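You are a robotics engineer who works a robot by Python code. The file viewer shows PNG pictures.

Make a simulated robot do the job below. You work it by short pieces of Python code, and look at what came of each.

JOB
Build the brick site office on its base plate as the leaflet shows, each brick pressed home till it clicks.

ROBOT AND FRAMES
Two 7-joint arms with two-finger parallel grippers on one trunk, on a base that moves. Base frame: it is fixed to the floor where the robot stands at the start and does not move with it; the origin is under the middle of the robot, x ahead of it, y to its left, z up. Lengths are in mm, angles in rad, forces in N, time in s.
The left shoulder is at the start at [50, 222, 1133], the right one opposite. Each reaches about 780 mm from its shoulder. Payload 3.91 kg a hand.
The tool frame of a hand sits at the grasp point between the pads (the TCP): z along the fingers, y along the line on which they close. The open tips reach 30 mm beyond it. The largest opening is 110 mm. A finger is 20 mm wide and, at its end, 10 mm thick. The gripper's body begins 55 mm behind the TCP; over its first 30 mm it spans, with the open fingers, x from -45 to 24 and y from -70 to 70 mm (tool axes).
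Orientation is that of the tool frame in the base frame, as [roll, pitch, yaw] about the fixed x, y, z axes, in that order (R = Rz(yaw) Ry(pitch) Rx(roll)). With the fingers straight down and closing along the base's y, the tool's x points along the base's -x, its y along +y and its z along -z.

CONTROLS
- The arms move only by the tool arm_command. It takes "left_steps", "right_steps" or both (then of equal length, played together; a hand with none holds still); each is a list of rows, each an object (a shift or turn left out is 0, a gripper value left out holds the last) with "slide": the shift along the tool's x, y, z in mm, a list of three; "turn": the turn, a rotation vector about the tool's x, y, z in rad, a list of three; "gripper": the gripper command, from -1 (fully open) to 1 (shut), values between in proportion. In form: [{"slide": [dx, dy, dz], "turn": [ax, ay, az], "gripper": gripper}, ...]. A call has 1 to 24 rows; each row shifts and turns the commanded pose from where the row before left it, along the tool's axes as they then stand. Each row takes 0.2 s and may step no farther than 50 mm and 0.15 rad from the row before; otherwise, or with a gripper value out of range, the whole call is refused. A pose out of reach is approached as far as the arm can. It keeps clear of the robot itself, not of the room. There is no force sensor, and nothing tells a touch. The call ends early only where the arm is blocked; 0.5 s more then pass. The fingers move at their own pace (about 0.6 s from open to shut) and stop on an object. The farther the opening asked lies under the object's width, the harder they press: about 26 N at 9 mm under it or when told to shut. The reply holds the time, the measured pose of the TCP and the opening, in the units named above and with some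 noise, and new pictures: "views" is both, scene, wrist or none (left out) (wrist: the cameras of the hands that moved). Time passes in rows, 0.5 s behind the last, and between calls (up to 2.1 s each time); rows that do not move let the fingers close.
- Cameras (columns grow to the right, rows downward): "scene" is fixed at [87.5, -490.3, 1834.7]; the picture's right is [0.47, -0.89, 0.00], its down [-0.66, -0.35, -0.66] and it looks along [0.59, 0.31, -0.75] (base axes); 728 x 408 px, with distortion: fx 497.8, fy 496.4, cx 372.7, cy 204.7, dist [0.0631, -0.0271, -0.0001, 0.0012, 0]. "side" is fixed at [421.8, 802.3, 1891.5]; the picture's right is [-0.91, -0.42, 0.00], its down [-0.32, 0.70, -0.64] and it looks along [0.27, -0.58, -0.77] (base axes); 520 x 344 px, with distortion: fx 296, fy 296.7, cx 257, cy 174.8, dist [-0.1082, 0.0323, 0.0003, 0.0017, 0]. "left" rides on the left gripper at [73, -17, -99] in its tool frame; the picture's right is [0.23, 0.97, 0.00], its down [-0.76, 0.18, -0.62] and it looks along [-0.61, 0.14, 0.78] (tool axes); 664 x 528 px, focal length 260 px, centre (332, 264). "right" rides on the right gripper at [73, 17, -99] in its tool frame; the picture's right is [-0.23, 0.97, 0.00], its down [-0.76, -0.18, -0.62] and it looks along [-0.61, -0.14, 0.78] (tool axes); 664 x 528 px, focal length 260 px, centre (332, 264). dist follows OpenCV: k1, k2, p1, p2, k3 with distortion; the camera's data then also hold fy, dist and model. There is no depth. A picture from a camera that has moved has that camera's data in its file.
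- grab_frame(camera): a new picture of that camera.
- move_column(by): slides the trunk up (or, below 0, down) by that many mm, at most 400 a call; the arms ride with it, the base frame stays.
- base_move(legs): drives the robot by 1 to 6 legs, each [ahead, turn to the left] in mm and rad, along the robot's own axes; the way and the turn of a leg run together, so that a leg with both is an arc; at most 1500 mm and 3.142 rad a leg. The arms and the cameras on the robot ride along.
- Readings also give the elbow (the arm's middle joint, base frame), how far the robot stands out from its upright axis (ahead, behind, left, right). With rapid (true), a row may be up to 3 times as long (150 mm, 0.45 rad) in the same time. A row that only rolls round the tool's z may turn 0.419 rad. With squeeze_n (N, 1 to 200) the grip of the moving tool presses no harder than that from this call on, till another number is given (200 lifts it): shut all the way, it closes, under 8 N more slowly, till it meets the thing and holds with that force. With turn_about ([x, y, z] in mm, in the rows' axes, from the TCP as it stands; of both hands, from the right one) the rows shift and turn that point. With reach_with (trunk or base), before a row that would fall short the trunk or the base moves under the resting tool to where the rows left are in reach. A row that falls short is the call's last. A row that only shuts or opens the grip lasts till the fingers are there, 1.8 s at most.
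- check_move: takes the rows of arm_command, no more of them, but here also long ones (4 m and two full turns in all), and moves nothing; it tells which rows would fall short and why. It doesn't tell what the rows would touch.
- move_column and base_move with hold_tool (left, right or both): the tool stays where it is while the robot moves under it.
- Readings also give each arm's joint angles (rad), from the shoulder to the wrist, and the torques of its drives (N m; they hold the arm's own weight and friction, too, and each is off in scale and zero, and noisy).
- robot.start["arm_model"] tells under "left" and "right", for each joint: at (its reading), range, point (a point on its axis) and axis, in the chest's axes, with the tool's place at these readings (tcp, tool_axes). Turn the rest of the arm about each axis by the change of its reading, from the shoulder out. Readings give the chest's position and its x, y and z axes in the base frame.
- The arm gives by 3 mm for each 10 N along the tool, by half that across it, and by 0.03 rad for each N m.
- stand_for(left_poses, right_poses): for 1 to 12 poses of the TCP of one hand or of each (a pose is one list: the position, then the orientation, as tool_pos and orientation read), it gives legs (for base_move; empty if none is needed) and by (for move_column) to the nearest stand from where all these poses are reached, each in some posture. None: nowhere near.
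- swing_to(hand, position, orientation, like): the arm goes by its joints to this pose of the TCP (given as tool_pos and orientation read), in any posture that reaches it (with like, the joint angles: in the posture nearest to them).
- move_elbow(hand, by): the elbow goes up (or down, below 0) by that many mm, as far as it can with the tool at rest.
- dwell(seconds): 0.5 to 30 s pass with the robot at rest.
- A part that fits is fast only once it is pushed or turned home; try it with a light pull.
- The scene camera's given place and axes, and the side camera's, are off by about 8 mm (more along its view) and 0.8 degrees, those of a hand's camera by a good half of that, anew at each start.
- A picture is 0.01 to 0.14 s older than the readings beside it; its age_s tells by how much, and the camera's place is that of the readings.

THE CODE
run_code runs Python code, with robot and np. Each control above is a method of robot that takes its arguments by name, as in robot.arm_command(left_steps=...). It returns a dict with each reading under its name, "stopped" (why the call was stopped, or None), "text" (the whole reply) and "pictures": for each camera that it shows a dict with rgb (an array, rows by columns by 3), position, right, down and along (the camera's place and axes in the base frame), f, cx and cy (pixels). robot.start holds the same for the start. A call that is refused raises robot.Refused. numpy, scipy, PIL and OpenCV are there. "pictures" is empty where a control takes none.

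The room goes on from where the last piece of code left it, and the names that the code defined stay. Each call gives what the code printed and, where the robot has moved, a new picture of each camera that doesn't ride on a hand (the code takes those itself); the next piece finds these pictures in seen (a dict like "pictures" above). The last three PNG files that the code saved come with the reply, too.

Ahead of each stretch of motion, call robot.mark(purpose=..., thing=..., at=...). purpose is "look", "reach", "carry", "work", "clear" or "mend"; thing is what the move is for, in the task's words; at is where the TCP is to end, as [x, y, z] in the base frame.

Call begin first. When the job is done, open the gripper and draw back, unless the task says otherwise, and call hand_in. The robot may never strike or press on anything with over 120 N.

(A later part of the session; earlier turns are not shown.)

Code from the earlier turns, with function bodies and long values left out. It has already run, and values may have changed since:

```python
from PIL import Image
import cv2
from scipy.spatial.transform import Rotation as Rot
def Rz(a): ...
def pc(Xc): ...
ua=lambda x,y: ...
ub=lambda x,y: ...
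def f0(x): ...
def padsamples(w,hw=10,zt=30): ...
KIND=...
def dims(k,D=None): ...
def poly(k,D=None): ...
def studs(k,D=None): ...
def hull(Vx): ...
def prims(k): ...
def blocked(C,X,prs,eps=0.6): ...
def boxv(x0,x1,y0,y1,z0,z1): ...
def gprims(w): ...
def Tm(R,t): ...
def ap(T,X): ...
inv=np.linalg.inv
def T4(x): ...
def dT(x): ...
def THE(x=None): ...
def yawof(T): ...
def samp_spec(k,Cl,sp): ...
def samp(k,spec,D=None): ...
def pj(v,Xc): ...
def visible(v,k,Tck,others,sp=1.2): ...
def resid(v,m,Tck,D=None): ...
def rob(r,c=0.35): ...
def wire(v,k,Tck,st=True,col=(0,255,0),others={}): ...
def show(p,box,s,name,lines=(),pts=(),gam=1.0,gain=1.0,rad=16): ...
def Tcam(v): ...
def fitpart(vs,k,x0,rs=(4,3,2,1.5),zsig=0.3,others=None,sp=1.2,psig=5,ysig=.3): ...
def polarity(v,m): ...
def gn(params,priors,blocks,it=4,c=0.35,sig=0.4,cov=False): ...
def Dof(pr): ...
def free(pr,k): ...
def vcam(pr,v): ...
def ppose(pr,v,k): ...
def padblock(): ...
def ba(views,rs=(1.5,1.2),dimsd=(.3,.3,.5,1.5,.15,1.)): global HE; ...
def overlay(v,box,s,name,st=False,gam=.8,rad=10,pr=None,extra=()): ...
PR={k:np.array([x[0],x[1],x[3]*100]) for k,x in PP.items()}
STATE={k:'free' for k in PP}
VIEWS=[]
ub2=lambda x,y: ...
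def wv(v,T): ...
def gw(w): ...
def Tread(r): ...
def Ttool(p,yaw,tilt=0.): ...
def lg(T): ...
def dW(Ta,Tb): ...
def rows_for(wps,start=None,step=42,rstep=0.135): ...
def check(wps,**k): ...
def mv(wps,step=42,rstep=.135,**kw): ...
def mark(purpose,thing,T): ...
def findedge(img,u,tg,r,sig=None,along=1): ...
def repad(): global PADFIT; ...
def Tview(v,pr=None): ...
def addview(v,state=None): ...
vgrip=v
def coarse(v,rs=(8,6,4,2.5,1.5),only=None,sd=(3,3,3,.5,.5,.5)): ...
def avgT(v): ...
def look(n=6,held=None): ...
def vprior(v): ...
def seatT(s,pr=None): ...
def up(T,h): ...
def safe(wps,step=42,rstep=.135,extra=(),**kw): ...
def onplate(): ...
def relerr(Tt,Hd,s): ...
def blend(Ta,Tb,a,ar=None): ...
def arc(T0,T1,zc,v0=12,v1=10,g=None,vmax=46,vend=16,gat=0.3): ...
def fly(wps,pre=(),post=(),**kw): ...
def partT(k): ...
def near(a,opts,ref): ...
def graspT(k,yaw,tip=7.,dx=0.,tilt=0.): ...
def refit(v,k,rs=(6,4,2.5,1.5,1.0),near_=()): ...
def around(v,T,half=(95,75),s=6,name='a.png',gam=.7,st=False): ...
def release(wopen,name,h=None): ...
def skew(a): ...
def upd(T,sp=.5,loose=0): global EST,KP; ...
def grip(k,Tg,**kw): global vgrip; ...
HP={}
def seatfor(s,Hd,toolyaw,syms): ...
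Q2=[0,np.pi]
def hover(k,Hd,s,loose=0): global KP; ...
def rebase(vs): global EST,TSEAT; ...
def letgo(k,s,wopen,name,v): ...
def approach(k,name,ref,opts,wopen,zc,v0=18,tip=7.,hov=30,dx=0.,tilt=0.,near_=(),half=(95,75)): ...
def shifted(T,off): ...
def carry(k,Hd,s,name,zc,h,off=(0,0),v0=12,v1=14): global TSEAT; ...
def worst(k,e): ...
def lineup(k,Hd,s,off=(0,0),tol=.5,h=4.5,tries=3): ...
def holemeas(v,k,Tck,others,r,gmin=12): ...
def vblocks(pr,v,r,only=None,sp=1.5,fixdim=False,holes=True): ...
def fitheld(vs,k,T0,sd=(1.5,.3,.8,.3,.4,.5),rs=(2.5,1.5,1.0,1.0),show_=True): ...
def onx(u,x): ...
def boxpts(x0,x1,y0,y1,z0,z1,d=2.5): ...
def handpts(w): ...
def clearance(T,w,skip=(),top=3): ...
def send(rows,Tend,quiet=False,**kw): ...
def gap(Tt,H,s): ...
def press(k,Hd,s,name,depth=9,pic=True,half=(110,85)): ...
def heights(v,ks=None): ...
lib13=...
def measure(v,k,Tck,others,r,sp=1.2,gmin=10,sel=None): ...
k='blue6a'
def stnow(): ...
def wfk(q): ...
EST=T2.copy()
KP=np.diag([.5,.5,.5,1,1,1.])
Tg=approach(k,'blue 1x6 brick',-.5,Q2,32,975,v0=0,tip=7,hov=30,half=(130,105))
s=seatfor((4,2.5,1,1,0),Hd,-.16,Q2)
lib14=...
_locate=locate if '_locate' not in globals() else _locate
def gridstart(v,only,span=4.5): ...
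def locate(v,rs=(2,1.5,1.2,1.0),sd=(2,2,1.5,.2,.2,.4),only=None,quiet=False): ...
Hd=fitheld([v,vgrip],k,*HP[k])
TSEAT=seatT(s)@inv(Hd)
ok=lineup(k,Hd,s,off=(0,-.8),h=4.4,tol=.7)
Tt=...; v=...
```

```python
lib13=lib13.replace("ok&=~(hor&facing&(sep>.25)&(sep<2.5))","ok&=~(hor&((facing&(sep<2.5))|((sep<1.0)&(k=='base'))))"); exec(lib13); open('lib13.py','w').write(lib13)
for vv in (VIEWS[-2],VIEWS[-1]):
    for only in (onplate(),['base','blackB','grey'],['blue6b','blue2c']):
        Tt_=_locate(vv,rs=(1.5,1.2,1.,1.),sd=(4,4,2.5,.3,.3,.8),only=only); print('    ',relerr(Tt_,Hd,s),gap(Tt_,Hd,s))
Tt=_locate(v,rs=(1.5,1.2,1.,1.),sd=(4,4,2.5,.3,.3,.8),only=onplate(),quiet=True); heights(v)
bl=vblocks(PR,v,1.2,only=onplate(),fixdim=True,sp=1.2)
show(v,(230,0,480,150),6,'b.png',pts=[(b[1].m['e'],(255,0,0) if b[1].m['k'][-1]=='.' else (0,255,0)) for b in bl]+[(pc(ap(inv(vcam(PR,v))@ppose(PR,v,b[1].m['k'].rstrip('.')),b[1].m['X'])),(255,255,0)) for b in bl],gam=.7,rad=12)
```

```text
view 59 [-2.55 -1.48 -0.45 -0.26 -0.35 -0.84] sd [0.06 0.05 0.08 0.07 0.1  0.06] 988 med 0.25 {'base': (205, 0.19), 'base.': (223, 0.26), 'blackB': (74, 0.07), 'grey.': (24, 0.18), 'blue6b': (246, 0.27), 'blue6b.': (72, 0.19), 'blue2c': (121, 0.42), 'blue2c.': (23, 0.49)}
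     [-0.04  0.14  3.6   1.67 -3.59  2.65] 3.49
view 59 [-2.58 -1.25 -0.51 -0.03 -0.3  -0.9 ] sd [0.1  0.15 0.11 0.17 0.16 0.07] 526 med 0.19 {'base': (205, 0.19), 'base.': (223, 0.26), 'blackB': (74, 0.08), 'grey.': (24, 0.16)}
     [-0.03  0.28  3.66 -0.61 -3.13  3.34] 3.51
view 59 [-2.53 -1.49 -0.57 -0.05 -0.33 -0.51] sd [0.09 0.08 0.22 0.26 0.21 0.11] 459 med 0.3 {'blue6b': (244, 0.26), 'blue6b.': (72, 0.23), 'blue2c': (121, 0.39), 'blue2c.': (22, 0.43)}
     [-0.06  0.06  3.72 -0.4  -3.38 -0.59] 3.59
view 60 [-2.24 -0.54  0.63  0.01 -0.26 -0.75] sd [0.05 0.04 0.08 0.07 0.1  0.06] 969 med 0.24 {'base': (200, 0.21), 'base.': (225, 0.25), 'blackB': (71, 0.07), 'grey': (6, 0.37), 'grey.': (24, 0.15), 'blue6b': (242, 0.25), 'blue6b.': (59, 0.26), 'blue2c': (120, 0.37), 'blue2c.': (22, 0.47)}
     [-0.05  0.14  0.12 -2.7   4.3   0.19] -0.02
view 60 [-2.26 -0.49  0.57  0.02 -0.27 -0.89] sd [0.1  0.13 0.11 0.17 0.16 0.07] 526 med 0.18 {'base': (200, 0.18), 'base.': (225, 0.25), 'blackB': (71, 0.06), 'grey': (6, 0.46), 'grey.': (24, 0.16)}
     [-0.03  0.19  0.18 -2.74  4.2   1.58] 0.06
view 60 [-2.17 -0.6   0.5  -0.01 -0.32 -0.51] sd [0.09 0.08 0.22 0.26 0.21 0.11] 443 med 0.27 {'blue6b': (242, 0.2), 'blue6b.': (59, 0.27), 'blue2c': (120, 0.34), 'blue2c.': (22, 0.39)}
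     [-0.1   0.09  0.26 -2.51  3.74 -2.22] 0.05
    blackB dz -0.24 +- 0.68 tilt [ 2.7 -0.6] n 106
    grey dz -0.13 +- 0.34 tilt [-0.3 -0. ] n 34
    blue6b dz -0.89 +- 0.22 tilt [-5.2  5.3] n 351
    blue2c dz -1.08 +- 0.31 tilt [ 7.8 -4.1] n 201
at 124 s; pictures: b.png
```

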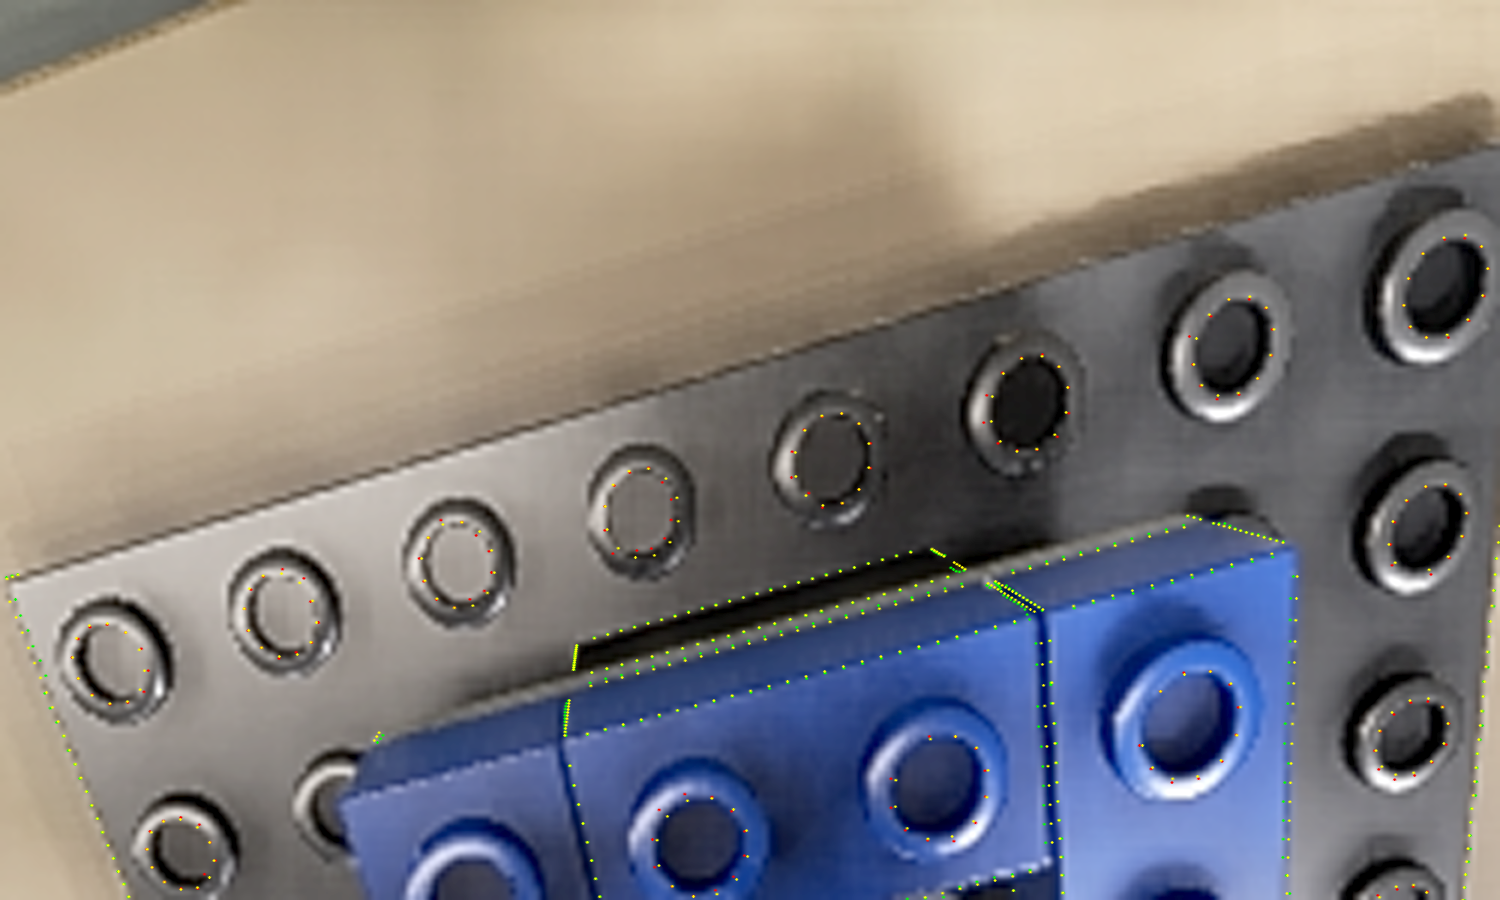

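```python
letgo(k,s,25,'blue 1x6 brick',v)
k='winB'; clearance(graspT(k,near(PR[k][2]/100,Q2,-1.4),2.5),32,skip=[k])
Tg=approach(k,'window',-1.4,Q2,32,968,v0=20,tip=2.5,hov=52,half=(120,105))
```

```text
plate [ 811.4  -472.48  296.87] shift [ 2.18 -1.4   0.03 -6.48]
[('fingers', [(36.5, 'base'), (47.8, 'kslope'), (71.4, 'yellow')]), ('body', [(65.0, 'kslope'), (67.3, 'blue6a'), (77.8, 'base')]), ('camera', [(90.0, 'yellow'), (90.9, 'yplate'), (98.0, 'blue6b')])]
yaw -1.4744177102061289
t 127.4 pos [ 683.2 -367.4  951.6] read-aim [-1.03  0.03  0.21  3.24 -2.29  0.41] w 31.4 q [ 1.18  2.17 -1.33  2.11 -1.42  1.38  1.97] el [425.0, -485.3, 1190.8]
refit winB [ 683.72 -366.34 -147.63] moved [-0.51  1.09 -0.19] view [ 0.04 -0.02 -0.47 -0.02  0.    0.  ] {'winB': (317, 0.26), 'winB.': (48, 0.14)}
at 127 s; pictures: scene, side, c.png
```

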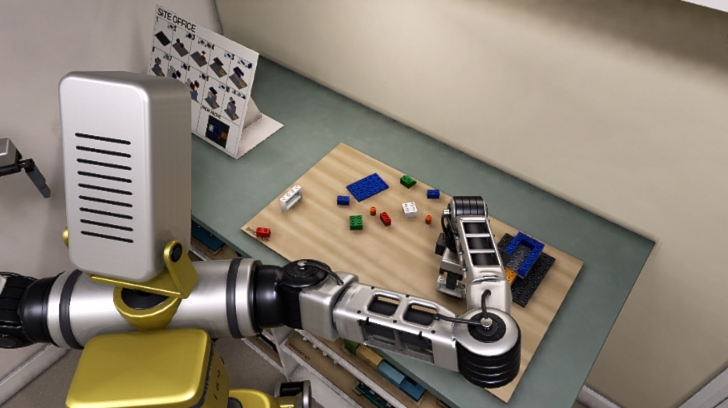

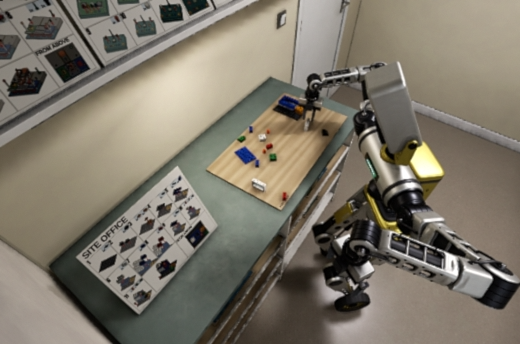

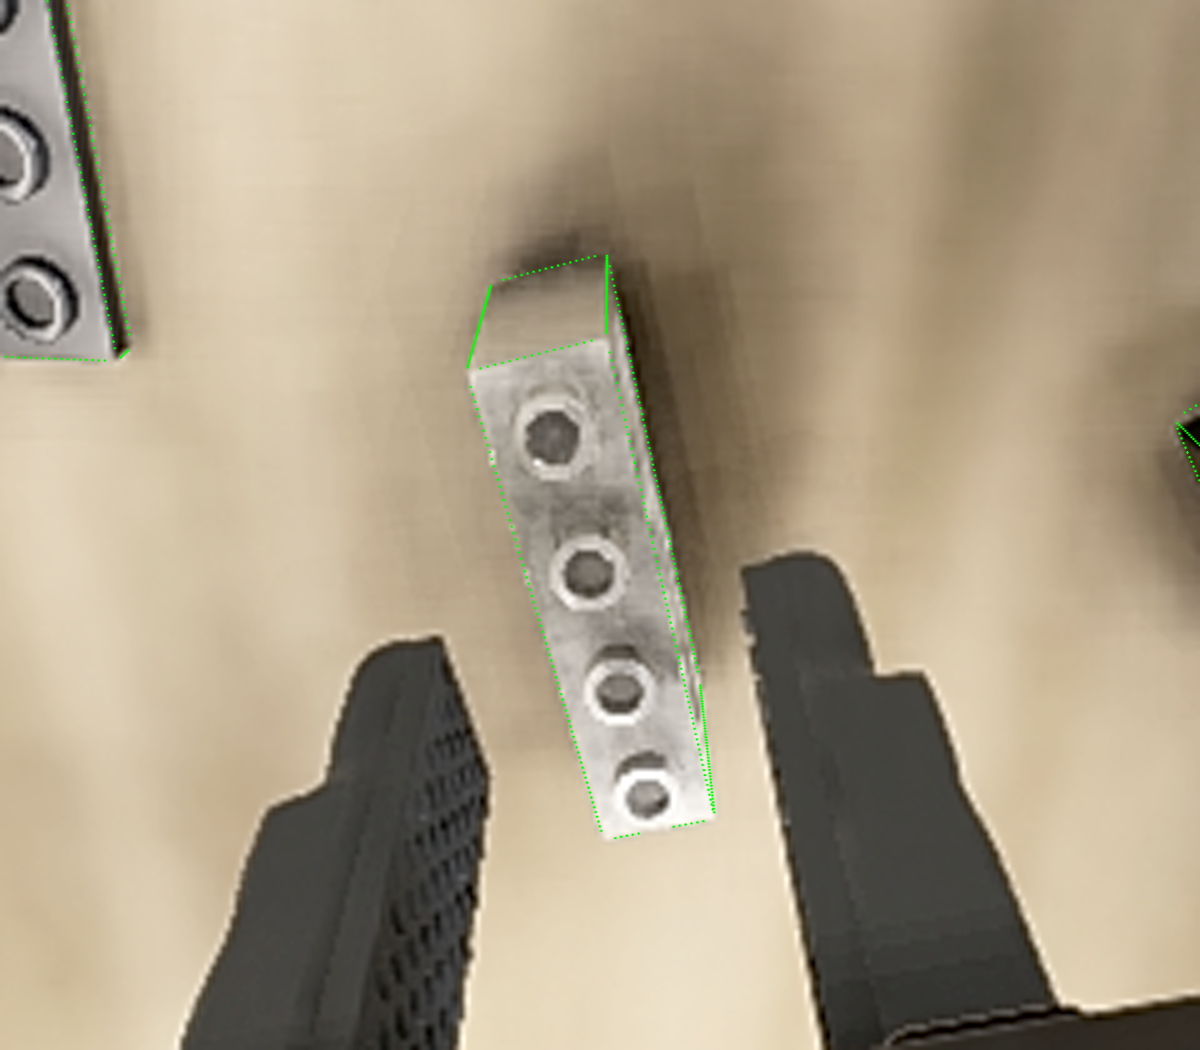

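```python
VW={a['id']:a for a in VIEWS}
ims=[]
for vid in ('49','1'):
    w_=VW[vid]; vv=dict(w_,Tt=Tview(w_)); x,info=fitpart([vv],'winB',[PR['winB'][0],PR['winB'][1],PR['zb'][0],PR['winB'][2]/100],rs=(4,3,2,1.2),zsig=.3,ysig=.01)
    Tc_=inv(Tcam(vv))@T4(x); ls=[]
    for y,col in ((-7.8,(255,0,0)),(0,(0,255,0)),(7.8,(255,0,255))):
        ls.append((pc(ap(Tc_,[[-27,y,6],[27,y,6],[27,y,33],[-27,y,33],[-27,y,6]])),col))
    c=pc(ap(Tc_,[[0,0,19]]))[0]; hh=60 if vid=='49' else 30
    ims.append(cv2.resize(show(w_,(c[0]-hh,c[1]-hh,c[0]+hh,c[1]+hh),int(420/hh),None,lines=ls),(800,800)))
Image.fromarray(np.hstack(ims)).save('a.png')
```

```text
at 127 s; pictures: a.png
```

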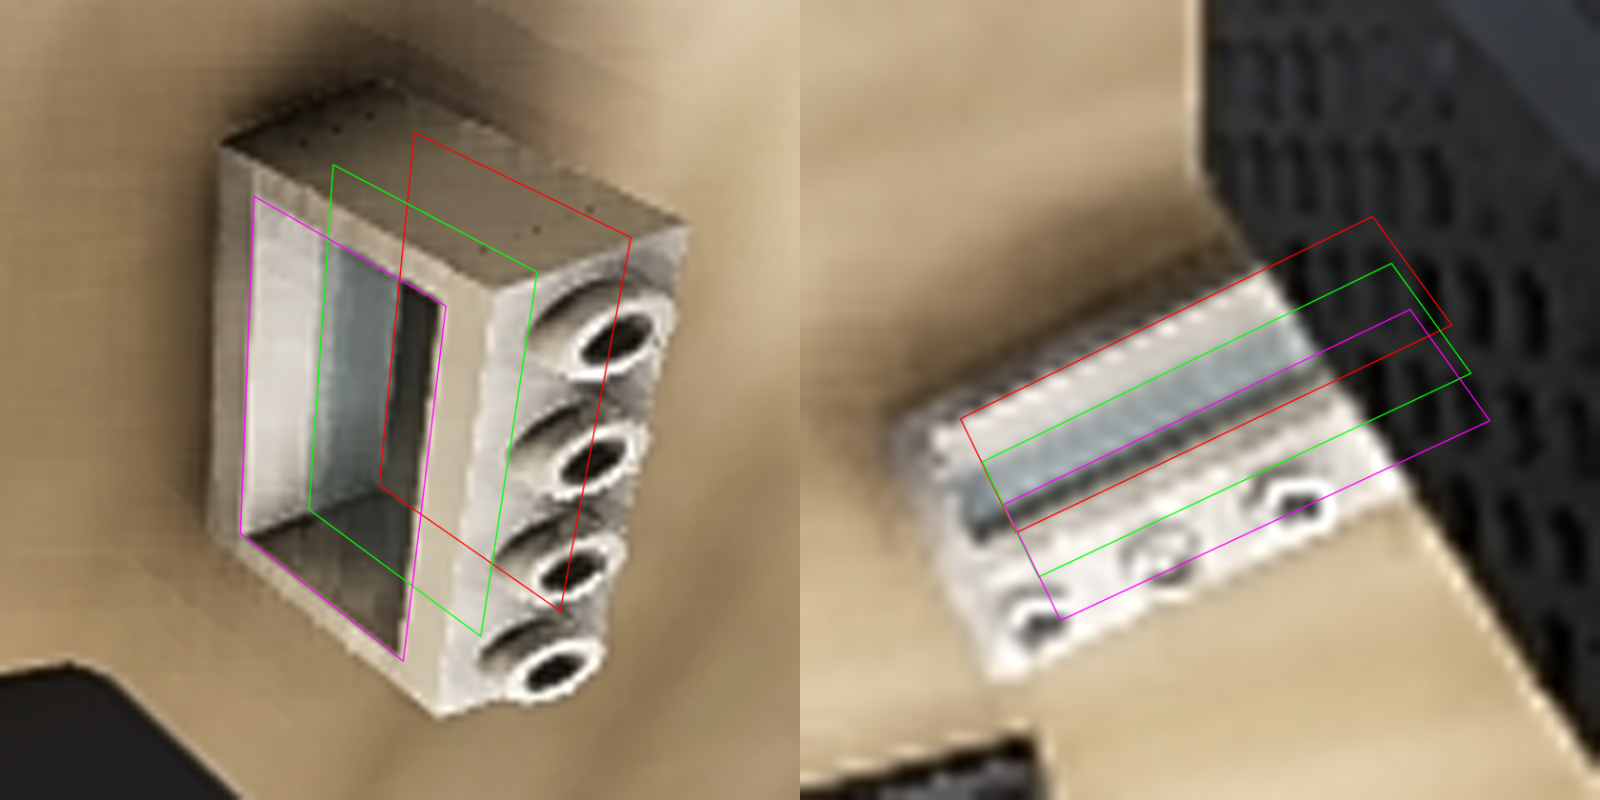

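```python
def grip(k,Tg,**kw):
    global vgrip
    send(rows_for([(up(Tg,10),None,16),(Tg,None,10)])+[{},{},{'gripper':1.0}],Tg,**kw)
    Tp=partT(k); STATE.pop(k); v=look(); vgrip=v
    T0=inv(Tg)@Tp; Tq=inv(v['Tt'])@Tp; z=(T0[2,3]+Tq[2,3]*2)/3
    ang=yawof(Tp)-yawof(Tg); ang=0 if KIND[k][0]=='round' else np.round(ang/(np.pi/2))*np.pi/2
    T0=Tm(Tg[:3,:3].T@Rz(yawof(Tg)+ang),[T0[0,3],-.2,z])
    pit=dW(v['Tt'],Tg)[3:]@Tg[:3,1]/1000; T0[:3,:3]=Rot.from_rotvec([0,-pit,0]).as_matrix()@T0[:3,:3]
    sd=(.3,1.5,.6,.2,.2,.3) if abs(T0[1,0])>.7 else (1.5,.3,.6,.2,.2,.3)
    if KIND[k][0]=='round': sd=sd[:5]+(.001,)
    H=fitheld([v],k,T0,sd=sd); v['held']=(k,H); HP[k]=(T0,sd); around(v,v['Tt']@H,half=(95,95),s=5,name='c.png')
    return H
Hd=grip(k,Tg)
s=seatfor((3,5.5,2,1,0),Hd,-.17,Q2)
Hd=carry(k,Hd,s,'window',978,11,v0=32,v1=6)
```

```text
t 129.1 pos [ 683.7 -365.9  899. ] read-aim [-0.02  0.44 -0.39  1.14 -1.49 -1.67] w 15.2 q [ 1.13  2.13 -1.48  2.1  -1.51  1.21  2.  ] el [438.8, -485.8, 1190.7]
held winB corr [-2.06  0.06  0.38  0.    0.   -0.07] sd [0.16 0.1  0.28 0.17 0.18 0.24] pos [-2.06 -0.26 31.96] n 221 med 0.14
t 132.0 pos [ 839.5 -503.   960.3] read-aim [-1.32 -0.75 -0.74  2.36  4.23  5.19] w 15.2 q [ 1.13  1.67 -1.13  1.   -1.54  1.61  0.06] el [556.2, -452.1, 1141.2]
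view 63 [ 0.37 -0.25  0.07  0.08 -0.04 -0.01] sd [0.09 0.09 0.12 0.09 0.12 0.09] 855 med 0.15 {'base': (163, 0.07), 'base.': (166, 0.2), 'blackB': (69, 0.13), 'grey': (108, 0.13), 'blue6b': (52, 0.16), 'blue2c': (106, 0.16), 'blue2c.': (12, 0.57), 'blue6a': (143, 0.2), 'blue6a.': (36, 0.32)}
  measured [-0.18  1.05 10.27 -1.82 -4.95  4.01]  filtered [-0.31  1.02 10.33 -0.16 -0.38  2.5 ]
held winB corr [-1.97  0.03  0.37 -0.06 -0.03 -0.08] sd [0.11 0.08 0.2  0.15 0.17 0.19] pos [-1.97 -0.23 31.98] n 443 med 0.13
at 132 s; pictures: scene, side, c.png, b.png
```

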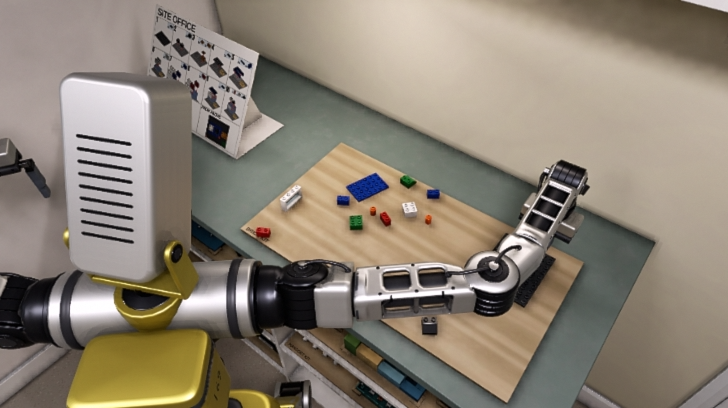

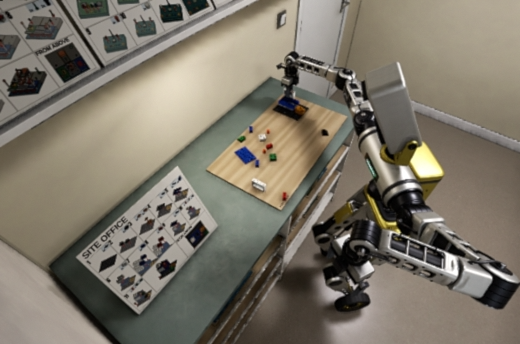

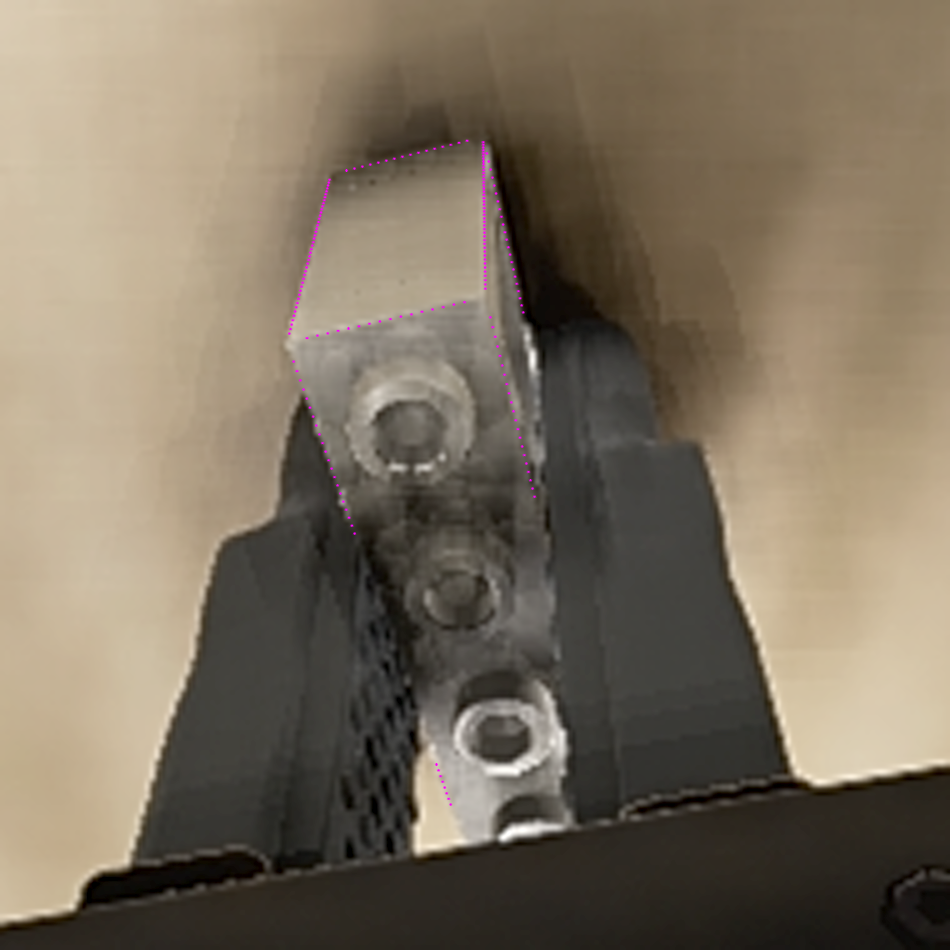

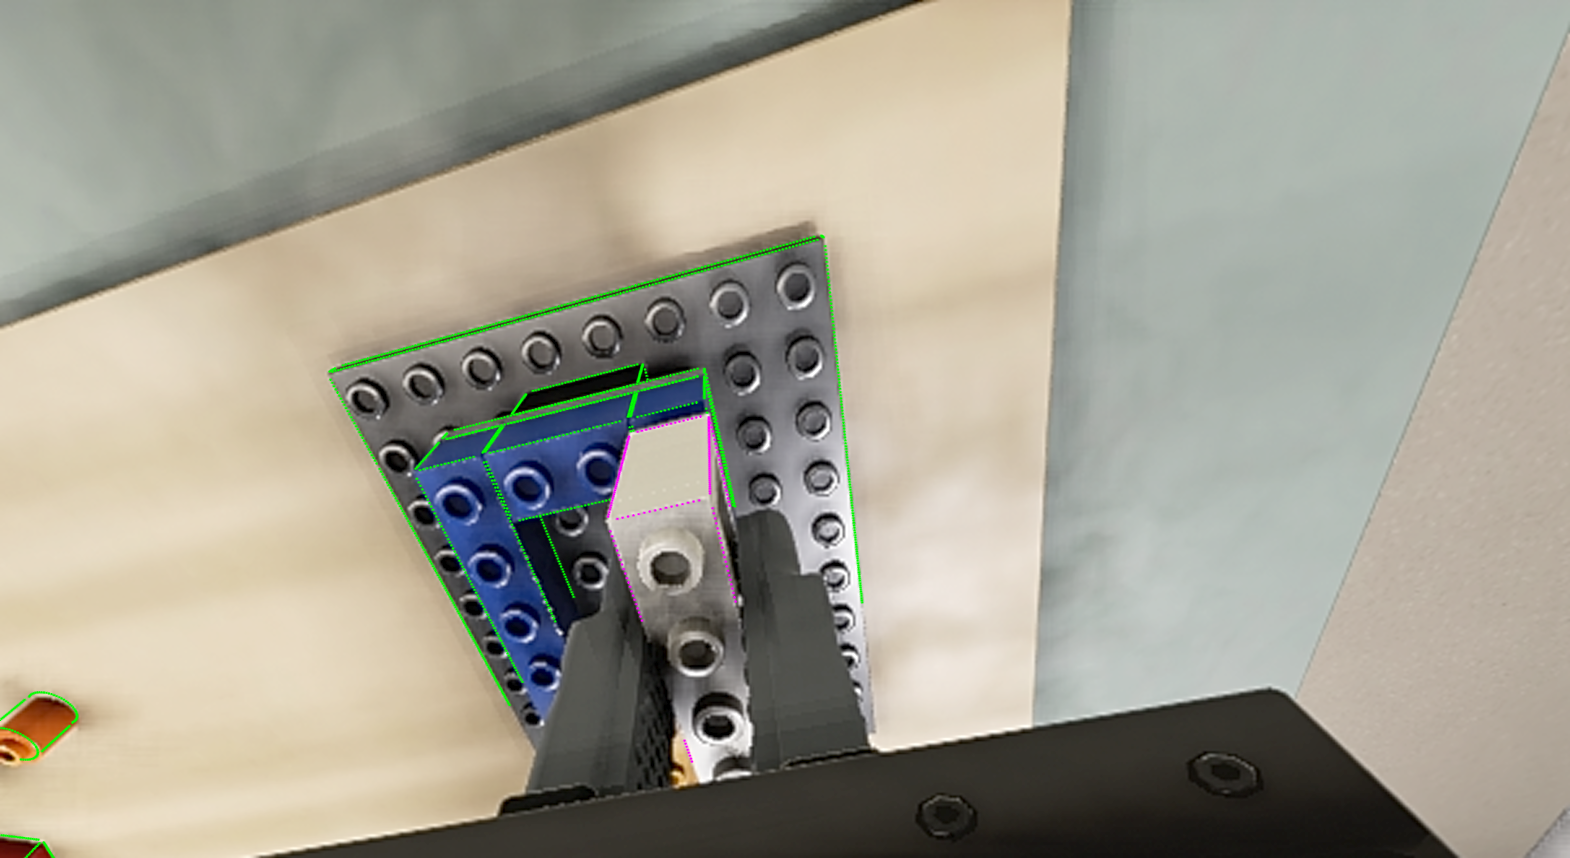

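```python
ok=lineup(k,Hd,s,h=4.4,tol=.75); print(ok)
if ok: v,Tt=press(k,Hd,s,'window',depth=8.5,half=(120,110))
```

```text
t 132.6 pos [ 840.1 -503.3  954.5] read-aim [-0.65 -1.07  0.05  0.69  4.13 -0.9 ] w 15.2 q [ 1.12  1.68 -1.14  1.01 -1.52  1.59  0.07] el [557.1, -452.8, 1141.3]
view 64 [ 0.52 -1.   -0.38  0.08 -0.12 -0.28] sd [0.08 0.08 0.11 0.09 0.12 0.09] 860 med 0.15 {'base': (180, 0.09), 'base.': (164, 0.21), 'blackB': (69, 0.09), 'grey': (108, 0.07), 'blue6b': (50, 0.23), 'blue2c': (104, 0.11), 'blue2c.': (11, 0.73), 'blue6a': (140, 0.17), 'blue6a.': (34, 0.36)}
  measured [-0.15  0.03  5.02 -0.11 -4.96  3.15]  filtered [-0.23  0.03  4.87  0.   -0.3   1.22]
True
t 134.2 pos [ 839.9 -503.3  950.3] read-aim [-0.85 -1.07  8.75 -1.85 -4.56 -3.9 ] w 15.2 q [ 1.11  1.68 -1.16  1.02 -1.5   1.55  0.07] el [558.0, -451.9, 1143.7]
view 65 [ 0.28 -0.94 -0.31 -0.14 -0.19 -0.37] sd [0.08 0.08 0.11 0.09 0.13 0.08] 838 med 0.14 {'base': (174, 0.07), 'base.': (155, 0.22), 'blackB': (67, 0.08), 'grey': (106, 0.09), 'blue6b': (50, 0.12), 'blue2c': (104, 0.13), 'blue2c.': (11, 0.32), 'blue6a': (136, 0.18), 'blue6a.': (35, 0.38)}
  by the old grip [ 0.01 -0.12  0.33  2.76  2.3   1.84] gap 0.37
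held winB corr [ 0.08 -0.08  0.11 -0.17 -0.02  0.  ] sd [0.13 0.1  0.27 0.24 0.3  0.22] pos [-1.89 -0.16 31.87] n 223 med 0.12
  refitted [-0.07 -0.04  0.43  4.41  2.5   1.87] gap 0.36
at 134 s; pictures: scene, side, a.png
```

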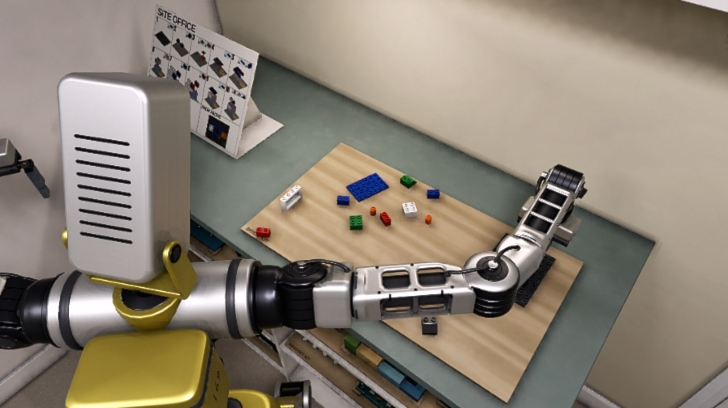

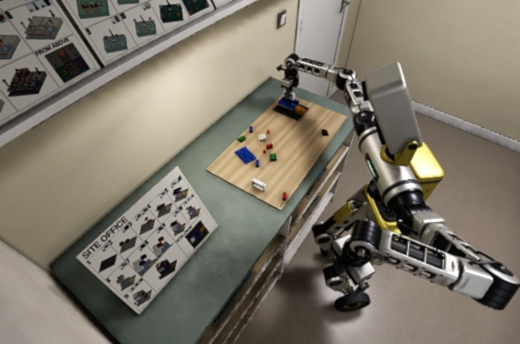

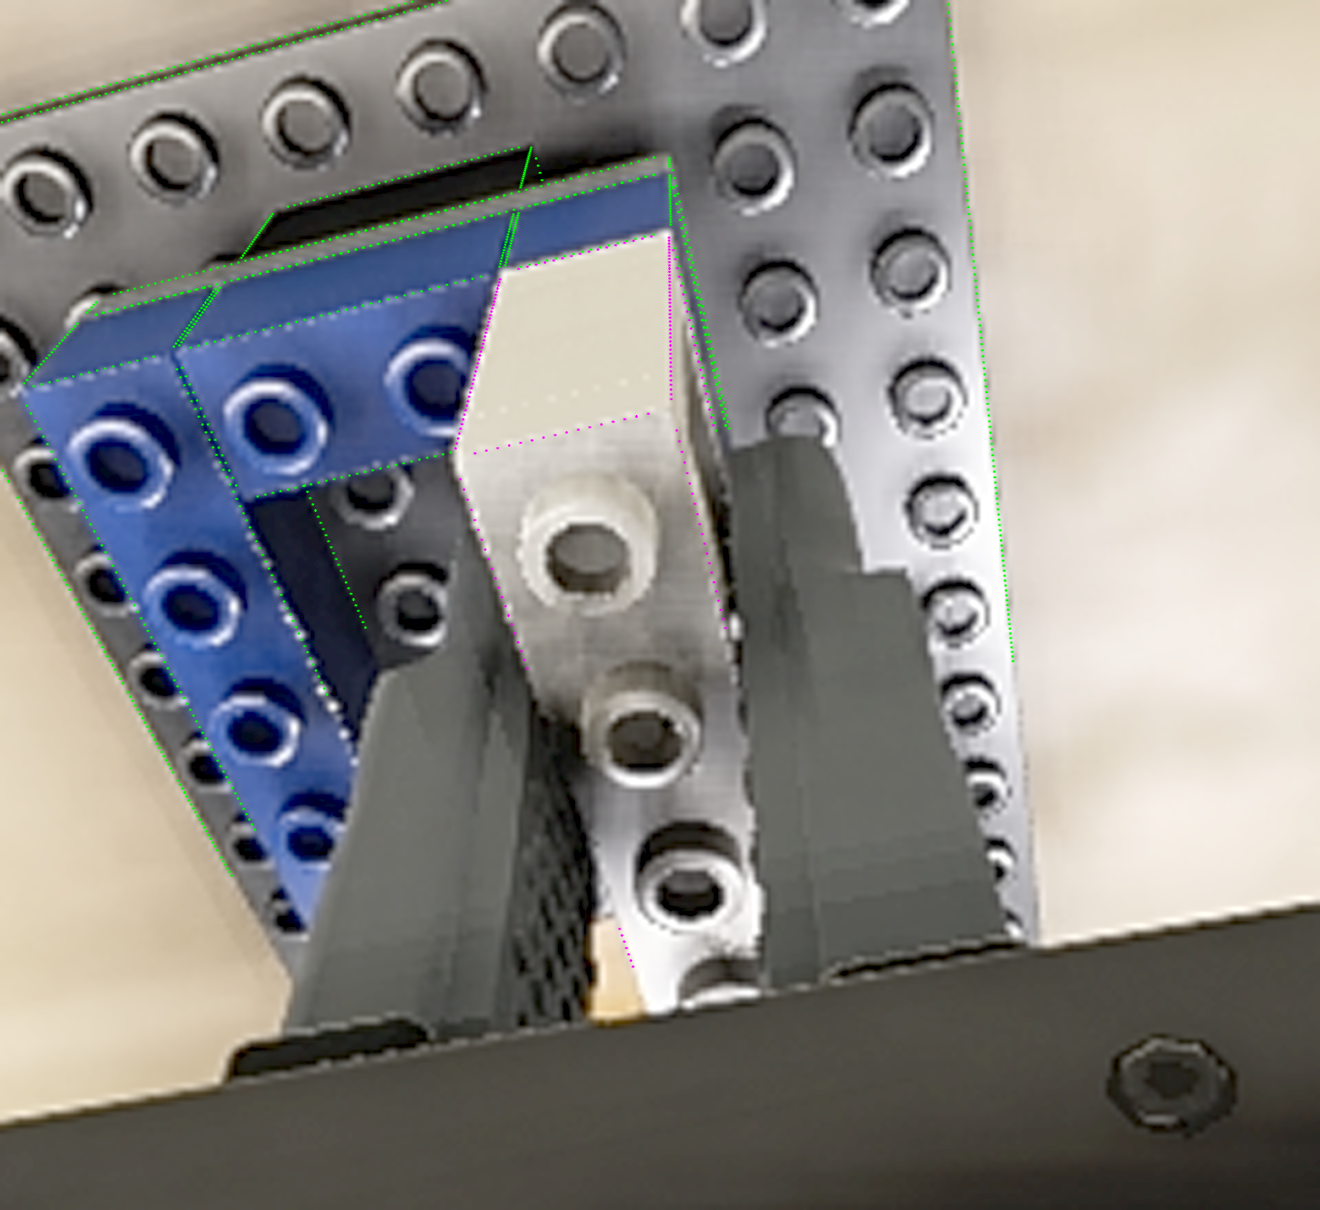

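```python
v,Tt=press(k,Hd,s,'window',depth=11.5,pic=False); heights(v,['grey','blue6a','blue2c'])
```

```text
t 134.7 pos [ 839.9 -503.4  950.1] read-aim [-0.85 -1.17 11.55  0.47 -2.94 -5.9 ] w 15.3 q [ 1.11  1.68 -1.16  1.01 -1.5   1.55  0.06] el [556.6, -450.9, 1143.6]
view 66 [ 0.3  -1.9   0.06 -0.27 -0.09 -0.52] sd [0.08 0.08 0.11 0.09 0.13 0.08] 837 med 0.13 {'base': (174, 0.07), 'base.': (154, 0.25), 'blackB': (67, 0.08), 'grey': (105, 0.08), 'blue6b': (50, 0.12), 'blue2c': (104, 0.11), 'blue2c.': (12, 0.37), 'blue6a': (136, 0.18), 'blue6a.': (35, 0.35)}
  by the old grip [ 0.01 -0.11  0.18  1.57  2.51  0.61] gap 0.21
held winB corr [ 0.09 -0.06  0.12 -0.13  0.1  -0.  ] sd [0.13 0.1  0.27 0.24 0.3  0.22] pos [-1.88 -0.17 31.86] n 228 med 0.1
  refitted [-0.09 -0.05  0.29  2.85  1.55  0.59] gap 0.2
    grey dz 0.21 +- 0.43 tilt [1.1 2. ] n 158
    blue2c dz -0.12 +- 0.25 tilt [0.1 0.5] n 167
    blue6a dz 0.07 +- 0.26 tilt [ 1.6 -1.8] n 237
at 135 s; pictures: scene, side
```

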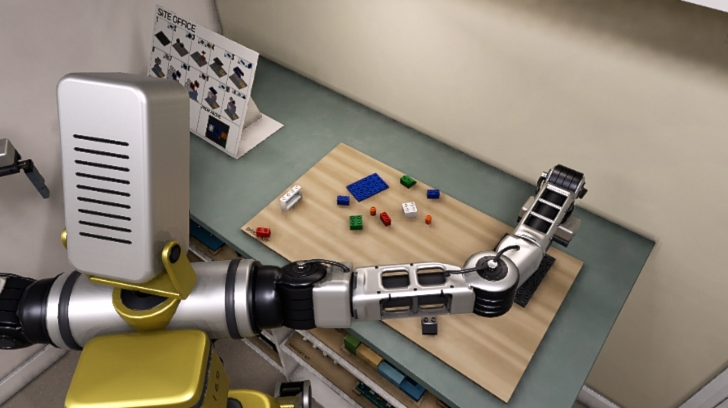

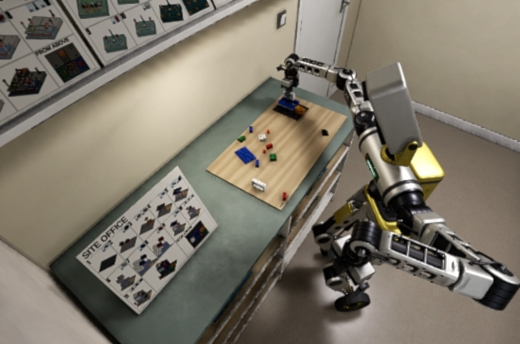

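```python
vp=v
safe([(up(TSEAT,-.5),None,4)])
v=look(held=(k,Hd)); Tt=locate(v,only=onplate(),sd=(3,3,2.5,.3,.3,.6)); print(relerr(Tt,Hd,s),gap(Tt,Hd,s))
H2=fitheld([v],k,Hd,sd=(.3,.3,1.5,.5,.5,.3)); print(relerr(Tt,H2,s),gap(Tt,H2,s))
c=pc(ap(inv(THE())@Hd,[[30,0,0]]))[0]
ims=[show(w_,(c[0]-45,c[1]-35,c[0]+35,c[1]+45),10,None,gam=.7) for w_ in (vp,v)]
Image.fromarray(np.hstack(ims)).save('a.png')
```

```text
t 135.5 pos [ 839.8 -502.9  950.1] read-aim [-0.95 -0.67  0.55 -5.8  -2.85 -4.9 ] w 15.2 q [ 1.1   1.69 -1.15  1.03 -1.51  1.56  0.08] el [556.5, -454.5, 1141.8]
view 67 [-0.22 -0.87 -0.44  0.02 -0.17 -0.42] sd [0.08 0.08 0.11 0.1  0.13 0.09] 832 med 0.15 {'base': (174, 0.11), 'base.': (153, 0.23), 'blackB': (67, 0.11), 'grey': (106, 0.1), 'blue6b': (50, 0.12), 'blue2c': (104, 0.16), 'blue2c.': (11, 0.37), 'blue6a': (134, 0.21), 'blue6a.': (33, 0.44)}
[-0.01 -0.03  0.1   4.86  0.97 -0.82] 0.1
held winB corr [ 0.08 -0.06  0.1  -0.1   0.14  0.03] sd [0.13 0.1  0.27 0.24 0.3  0.22] pos [-1.89 -0.17 31.88] n 227 med 0.1
[-0.09  0.03  0.2   5.84 -0.4  -0.52] 0.08
at 135 s; pictures: scene, side, a.png
```

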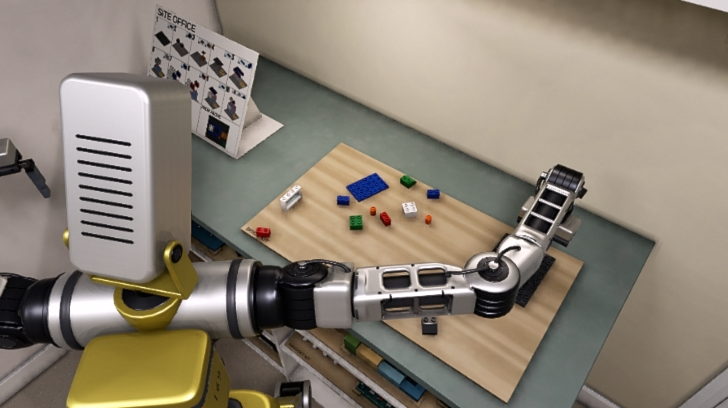

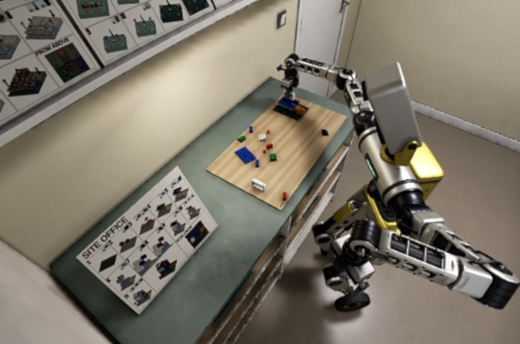

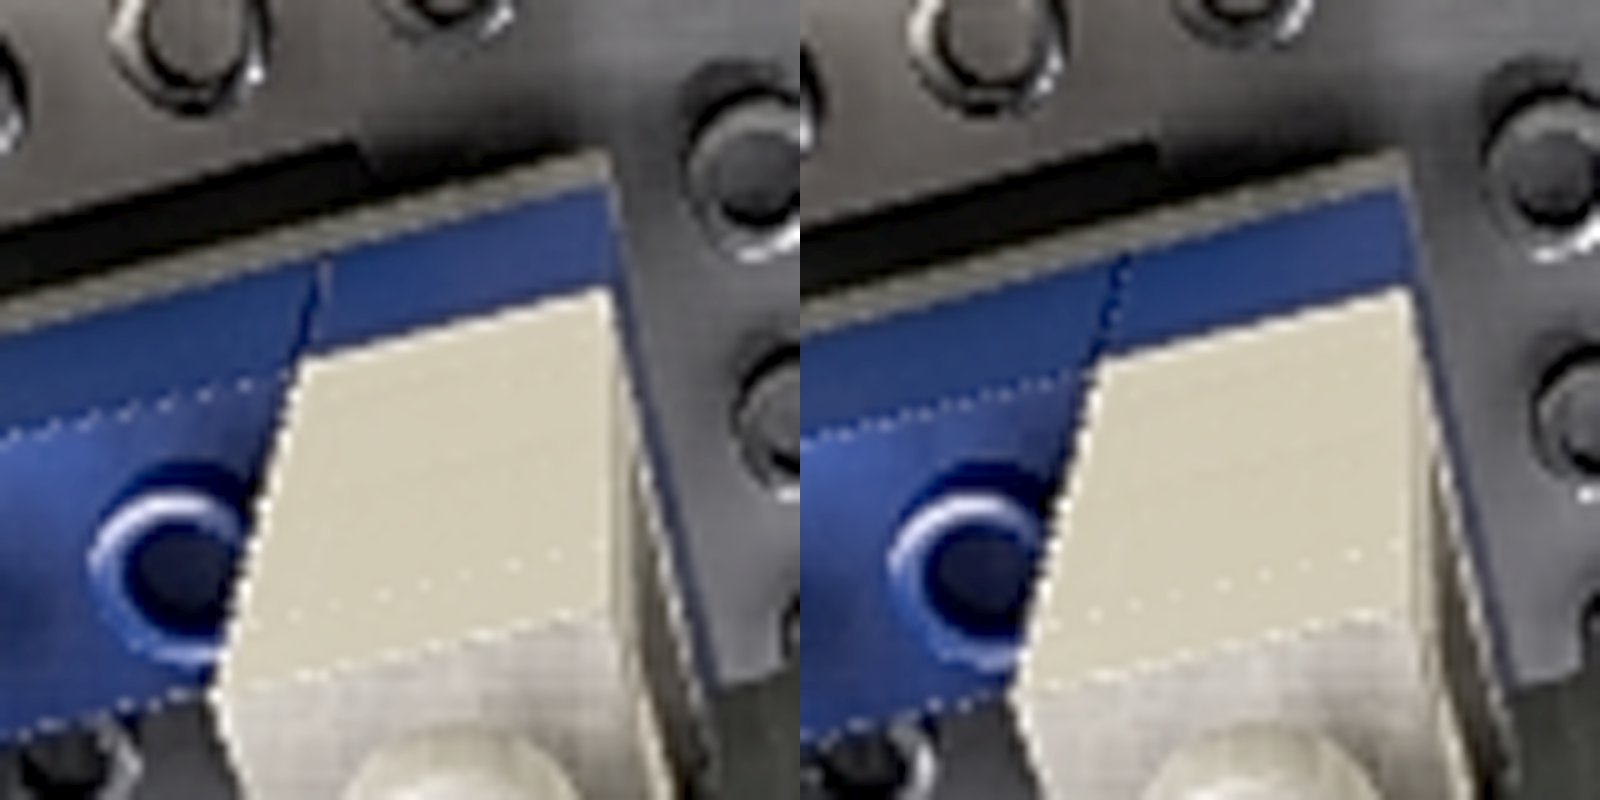

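```python
rebase([vp,v]); STATE[k]=s; mark('clear','window',up(EST,45)); send([{'gripper':gw(25)}],EST,quiet=True)
k='winA'; clearance(graspT(k,near(PR[k][2]/100,Q2,-.1),2.5),32,skip=[k])
Tg=approach(k,'window',-.1,Q2,32,1002,v0=44,tip=2.8,hov=52,half=(120,105))
```

```text
plate [ 811.21 -473.75  296.54] shift [-0.28 -1.36 -0.19 -4.67]
[('fingers', [(82.8, 'blue2b'), (94.8, 'redB'), (121.7, 'blueplate')]), ('body', [(77.9, 'blue2b'), (87.8, 'redB'), (110.1, 'green')]), ('camera', [(105.4, 'blue2b'), (115.5, 'blueplate'), (150.2, 'green')])]
yaw -0.06693281340249896
t 139.9 pos [749.2  98.1 952.6] read-aim [ 2.52  3.29  0.91 -2.59  0.17 -1.07] w 32.2 q [ 1.45  0.58 -1.35  1.54 -1.68  1.72  1.56] el [707.0, -186.3, 1101.7]
refit winA [744.56  94.92 -13.11] moved [-2.12  0.11 -6.42] view [ 0.09 -0.    0.07 -0.01  0.01 -0.  ] {'winA': (199, 0.14), 'winA.': (48, 0.26)}
at 140 s; pictures: scene, side, c.png
```

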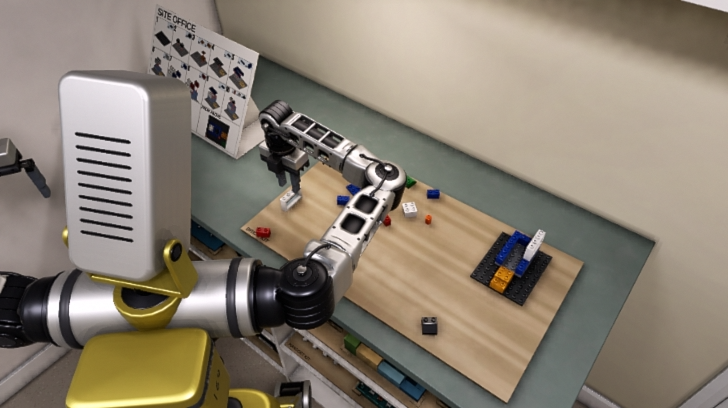

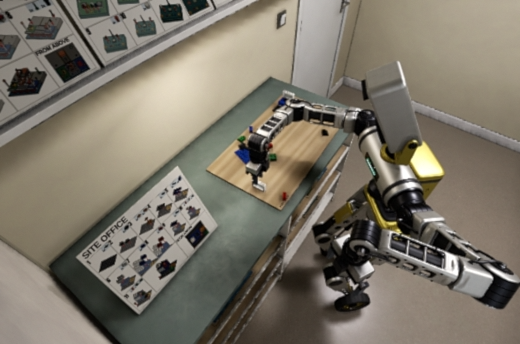

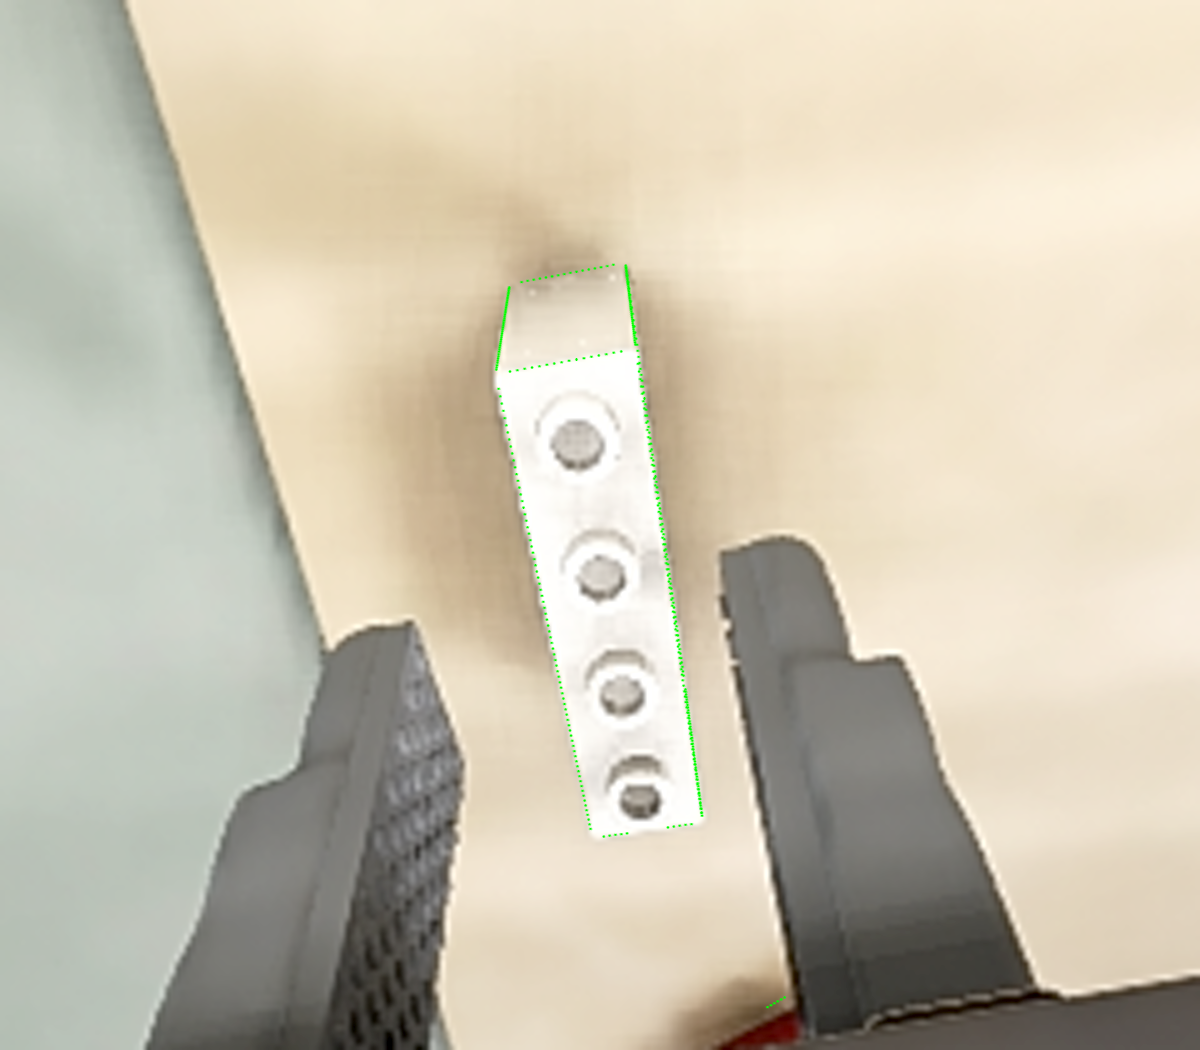

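```python
import inspect
def grip(k,Tg,**kw):
    global vgrip
    h=EST[2,3]-Tg[2,3]
    send(rows_for([(up(Tg,h-9),None,16),(up(Tg,10),None,17),(Tg,None,10)] if h>35 else [(up(Tg,h-10),None,16),(up(Tg,8),None,16),(Tg,None,10)])+[{},{},{'gripper':1.0}],Tg,**kw)
    Tp=partT(k); STATE.pop(k); v=look(); vgrip=v
    T0=inv(Tg)@Tp; Tq=inv(v['Tt'])@Tp; z=(T0[2,3]+Tq[2,3]*2)/3
    ang=yawof(Tp)-yawof(Tg); ang=0 if KIND[k][0]=='round' else np.round(ang/(np.pi/2))*np.pi/2
    T0=Tm(Tg[:3,:3].T@Rz(yawof(Tg)+ang),[T0[0,3],-.2,z])
    pit=dW(v['Tt'],Tg)[3:]@Tg[:3,1]/1000; T0[:3,:3]=Rot.from_rotvec([0,-pit,0]).as_matrix()@T0[:3,:3]
    sd=(.3,1.5,.6,.2,.2,.3) if abs(T0[1,0])>.7 else (1.5,.3,.6,.2,.2,.3)
    if KIND[k][0]=='round': sd=sd[:5]+(.001,)
    H=fitheld([v],k,T0,sd=sd,rs=(4,2.5,1.5,1,1)); v['held']=(k,H); HP[k]=(T0,sd); around(v,v['Tt']@H,half=(95,95),s=5,name='c.png')
    return H
Hd=grip(k,Tg)
s=seatfor((3,2.5,2,1,0),Hd,-.17,Q2)
clearance(up(seatT(s)@inv(Hd),0),25)
Hd=carry(k,Hd,s,'window',978,11,v0=25,v1=8)
```

```text
t 141.9 pos [743.   96.8 899.1] read-aim [-1.56  1.88 -0.59  0.72  0.91  2.11] w 14.7 q [ 1.36  0.59 -1.41  1.56 -1.74  1.61  1.63] el [702.8, -189.6, 1080.9]
held winA corr [ 0.51  0.11  0.06 -0.    0.02  0.13] sd [0.14 0.09 0.27 0.16 0.18 0.24] pos [ 0.51 -0.31 32.16] n 232 med 0.15
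[('fingers', [(4.4, 'blue6a'), (6.8, 'blue2c'), (11.4, 'winB')]), ('body', [(44.7, 'winB'), (83.1, 'blue2c'), (83.1, 'blue6a')]), ('camera', [(73.4, 'winB'), (111.3, 'blue2c'), (111.3, 'blue6a')])]
t 145.5 pos [ 843.2 -459.2  960.9] read-aim [-3.18 -3.25 -0.33  1.2   3.35 -5.55] w 14.8 q [ 1.26  1.68 -1.23  1.18 -1.55  1.61  0.23] el [556.1, -452.1, 1137.3]
view 70 [ 1.45  3.95  0.58 -0.13  0.01  1.41] sd [0.12 0.09 0.24 0.15 0.14 0.14] 650 med 0.28 {'base': (42, 0.37), 'base.': (72, 0.57), 'blackB': (55, 0.14), 'grey': (103, 0.19), 'blue6b': (94, 0.27), 'blue2c': (72, 0.23), 'blue6a': (35, 0.37), 'winB': (141, 0.32), 'winB.': (36, 0.54)}
  measured [  0.72   7.25   9.5    0.03  -2.28 -18.94]  filtered [  0.68   7.07   9.54  -0.19  -0.31 -12.89]
held winA corr [ 0.57  0.07  0.23 -0.02  0.03  0.16] sd [0.1  0.08 0.2  0.14 0.16 0.19] pos [ 0.57 -0.27 31.99] n 466 med 0.15
at 146 s; pictures: scene, side, c.png, b.png
```

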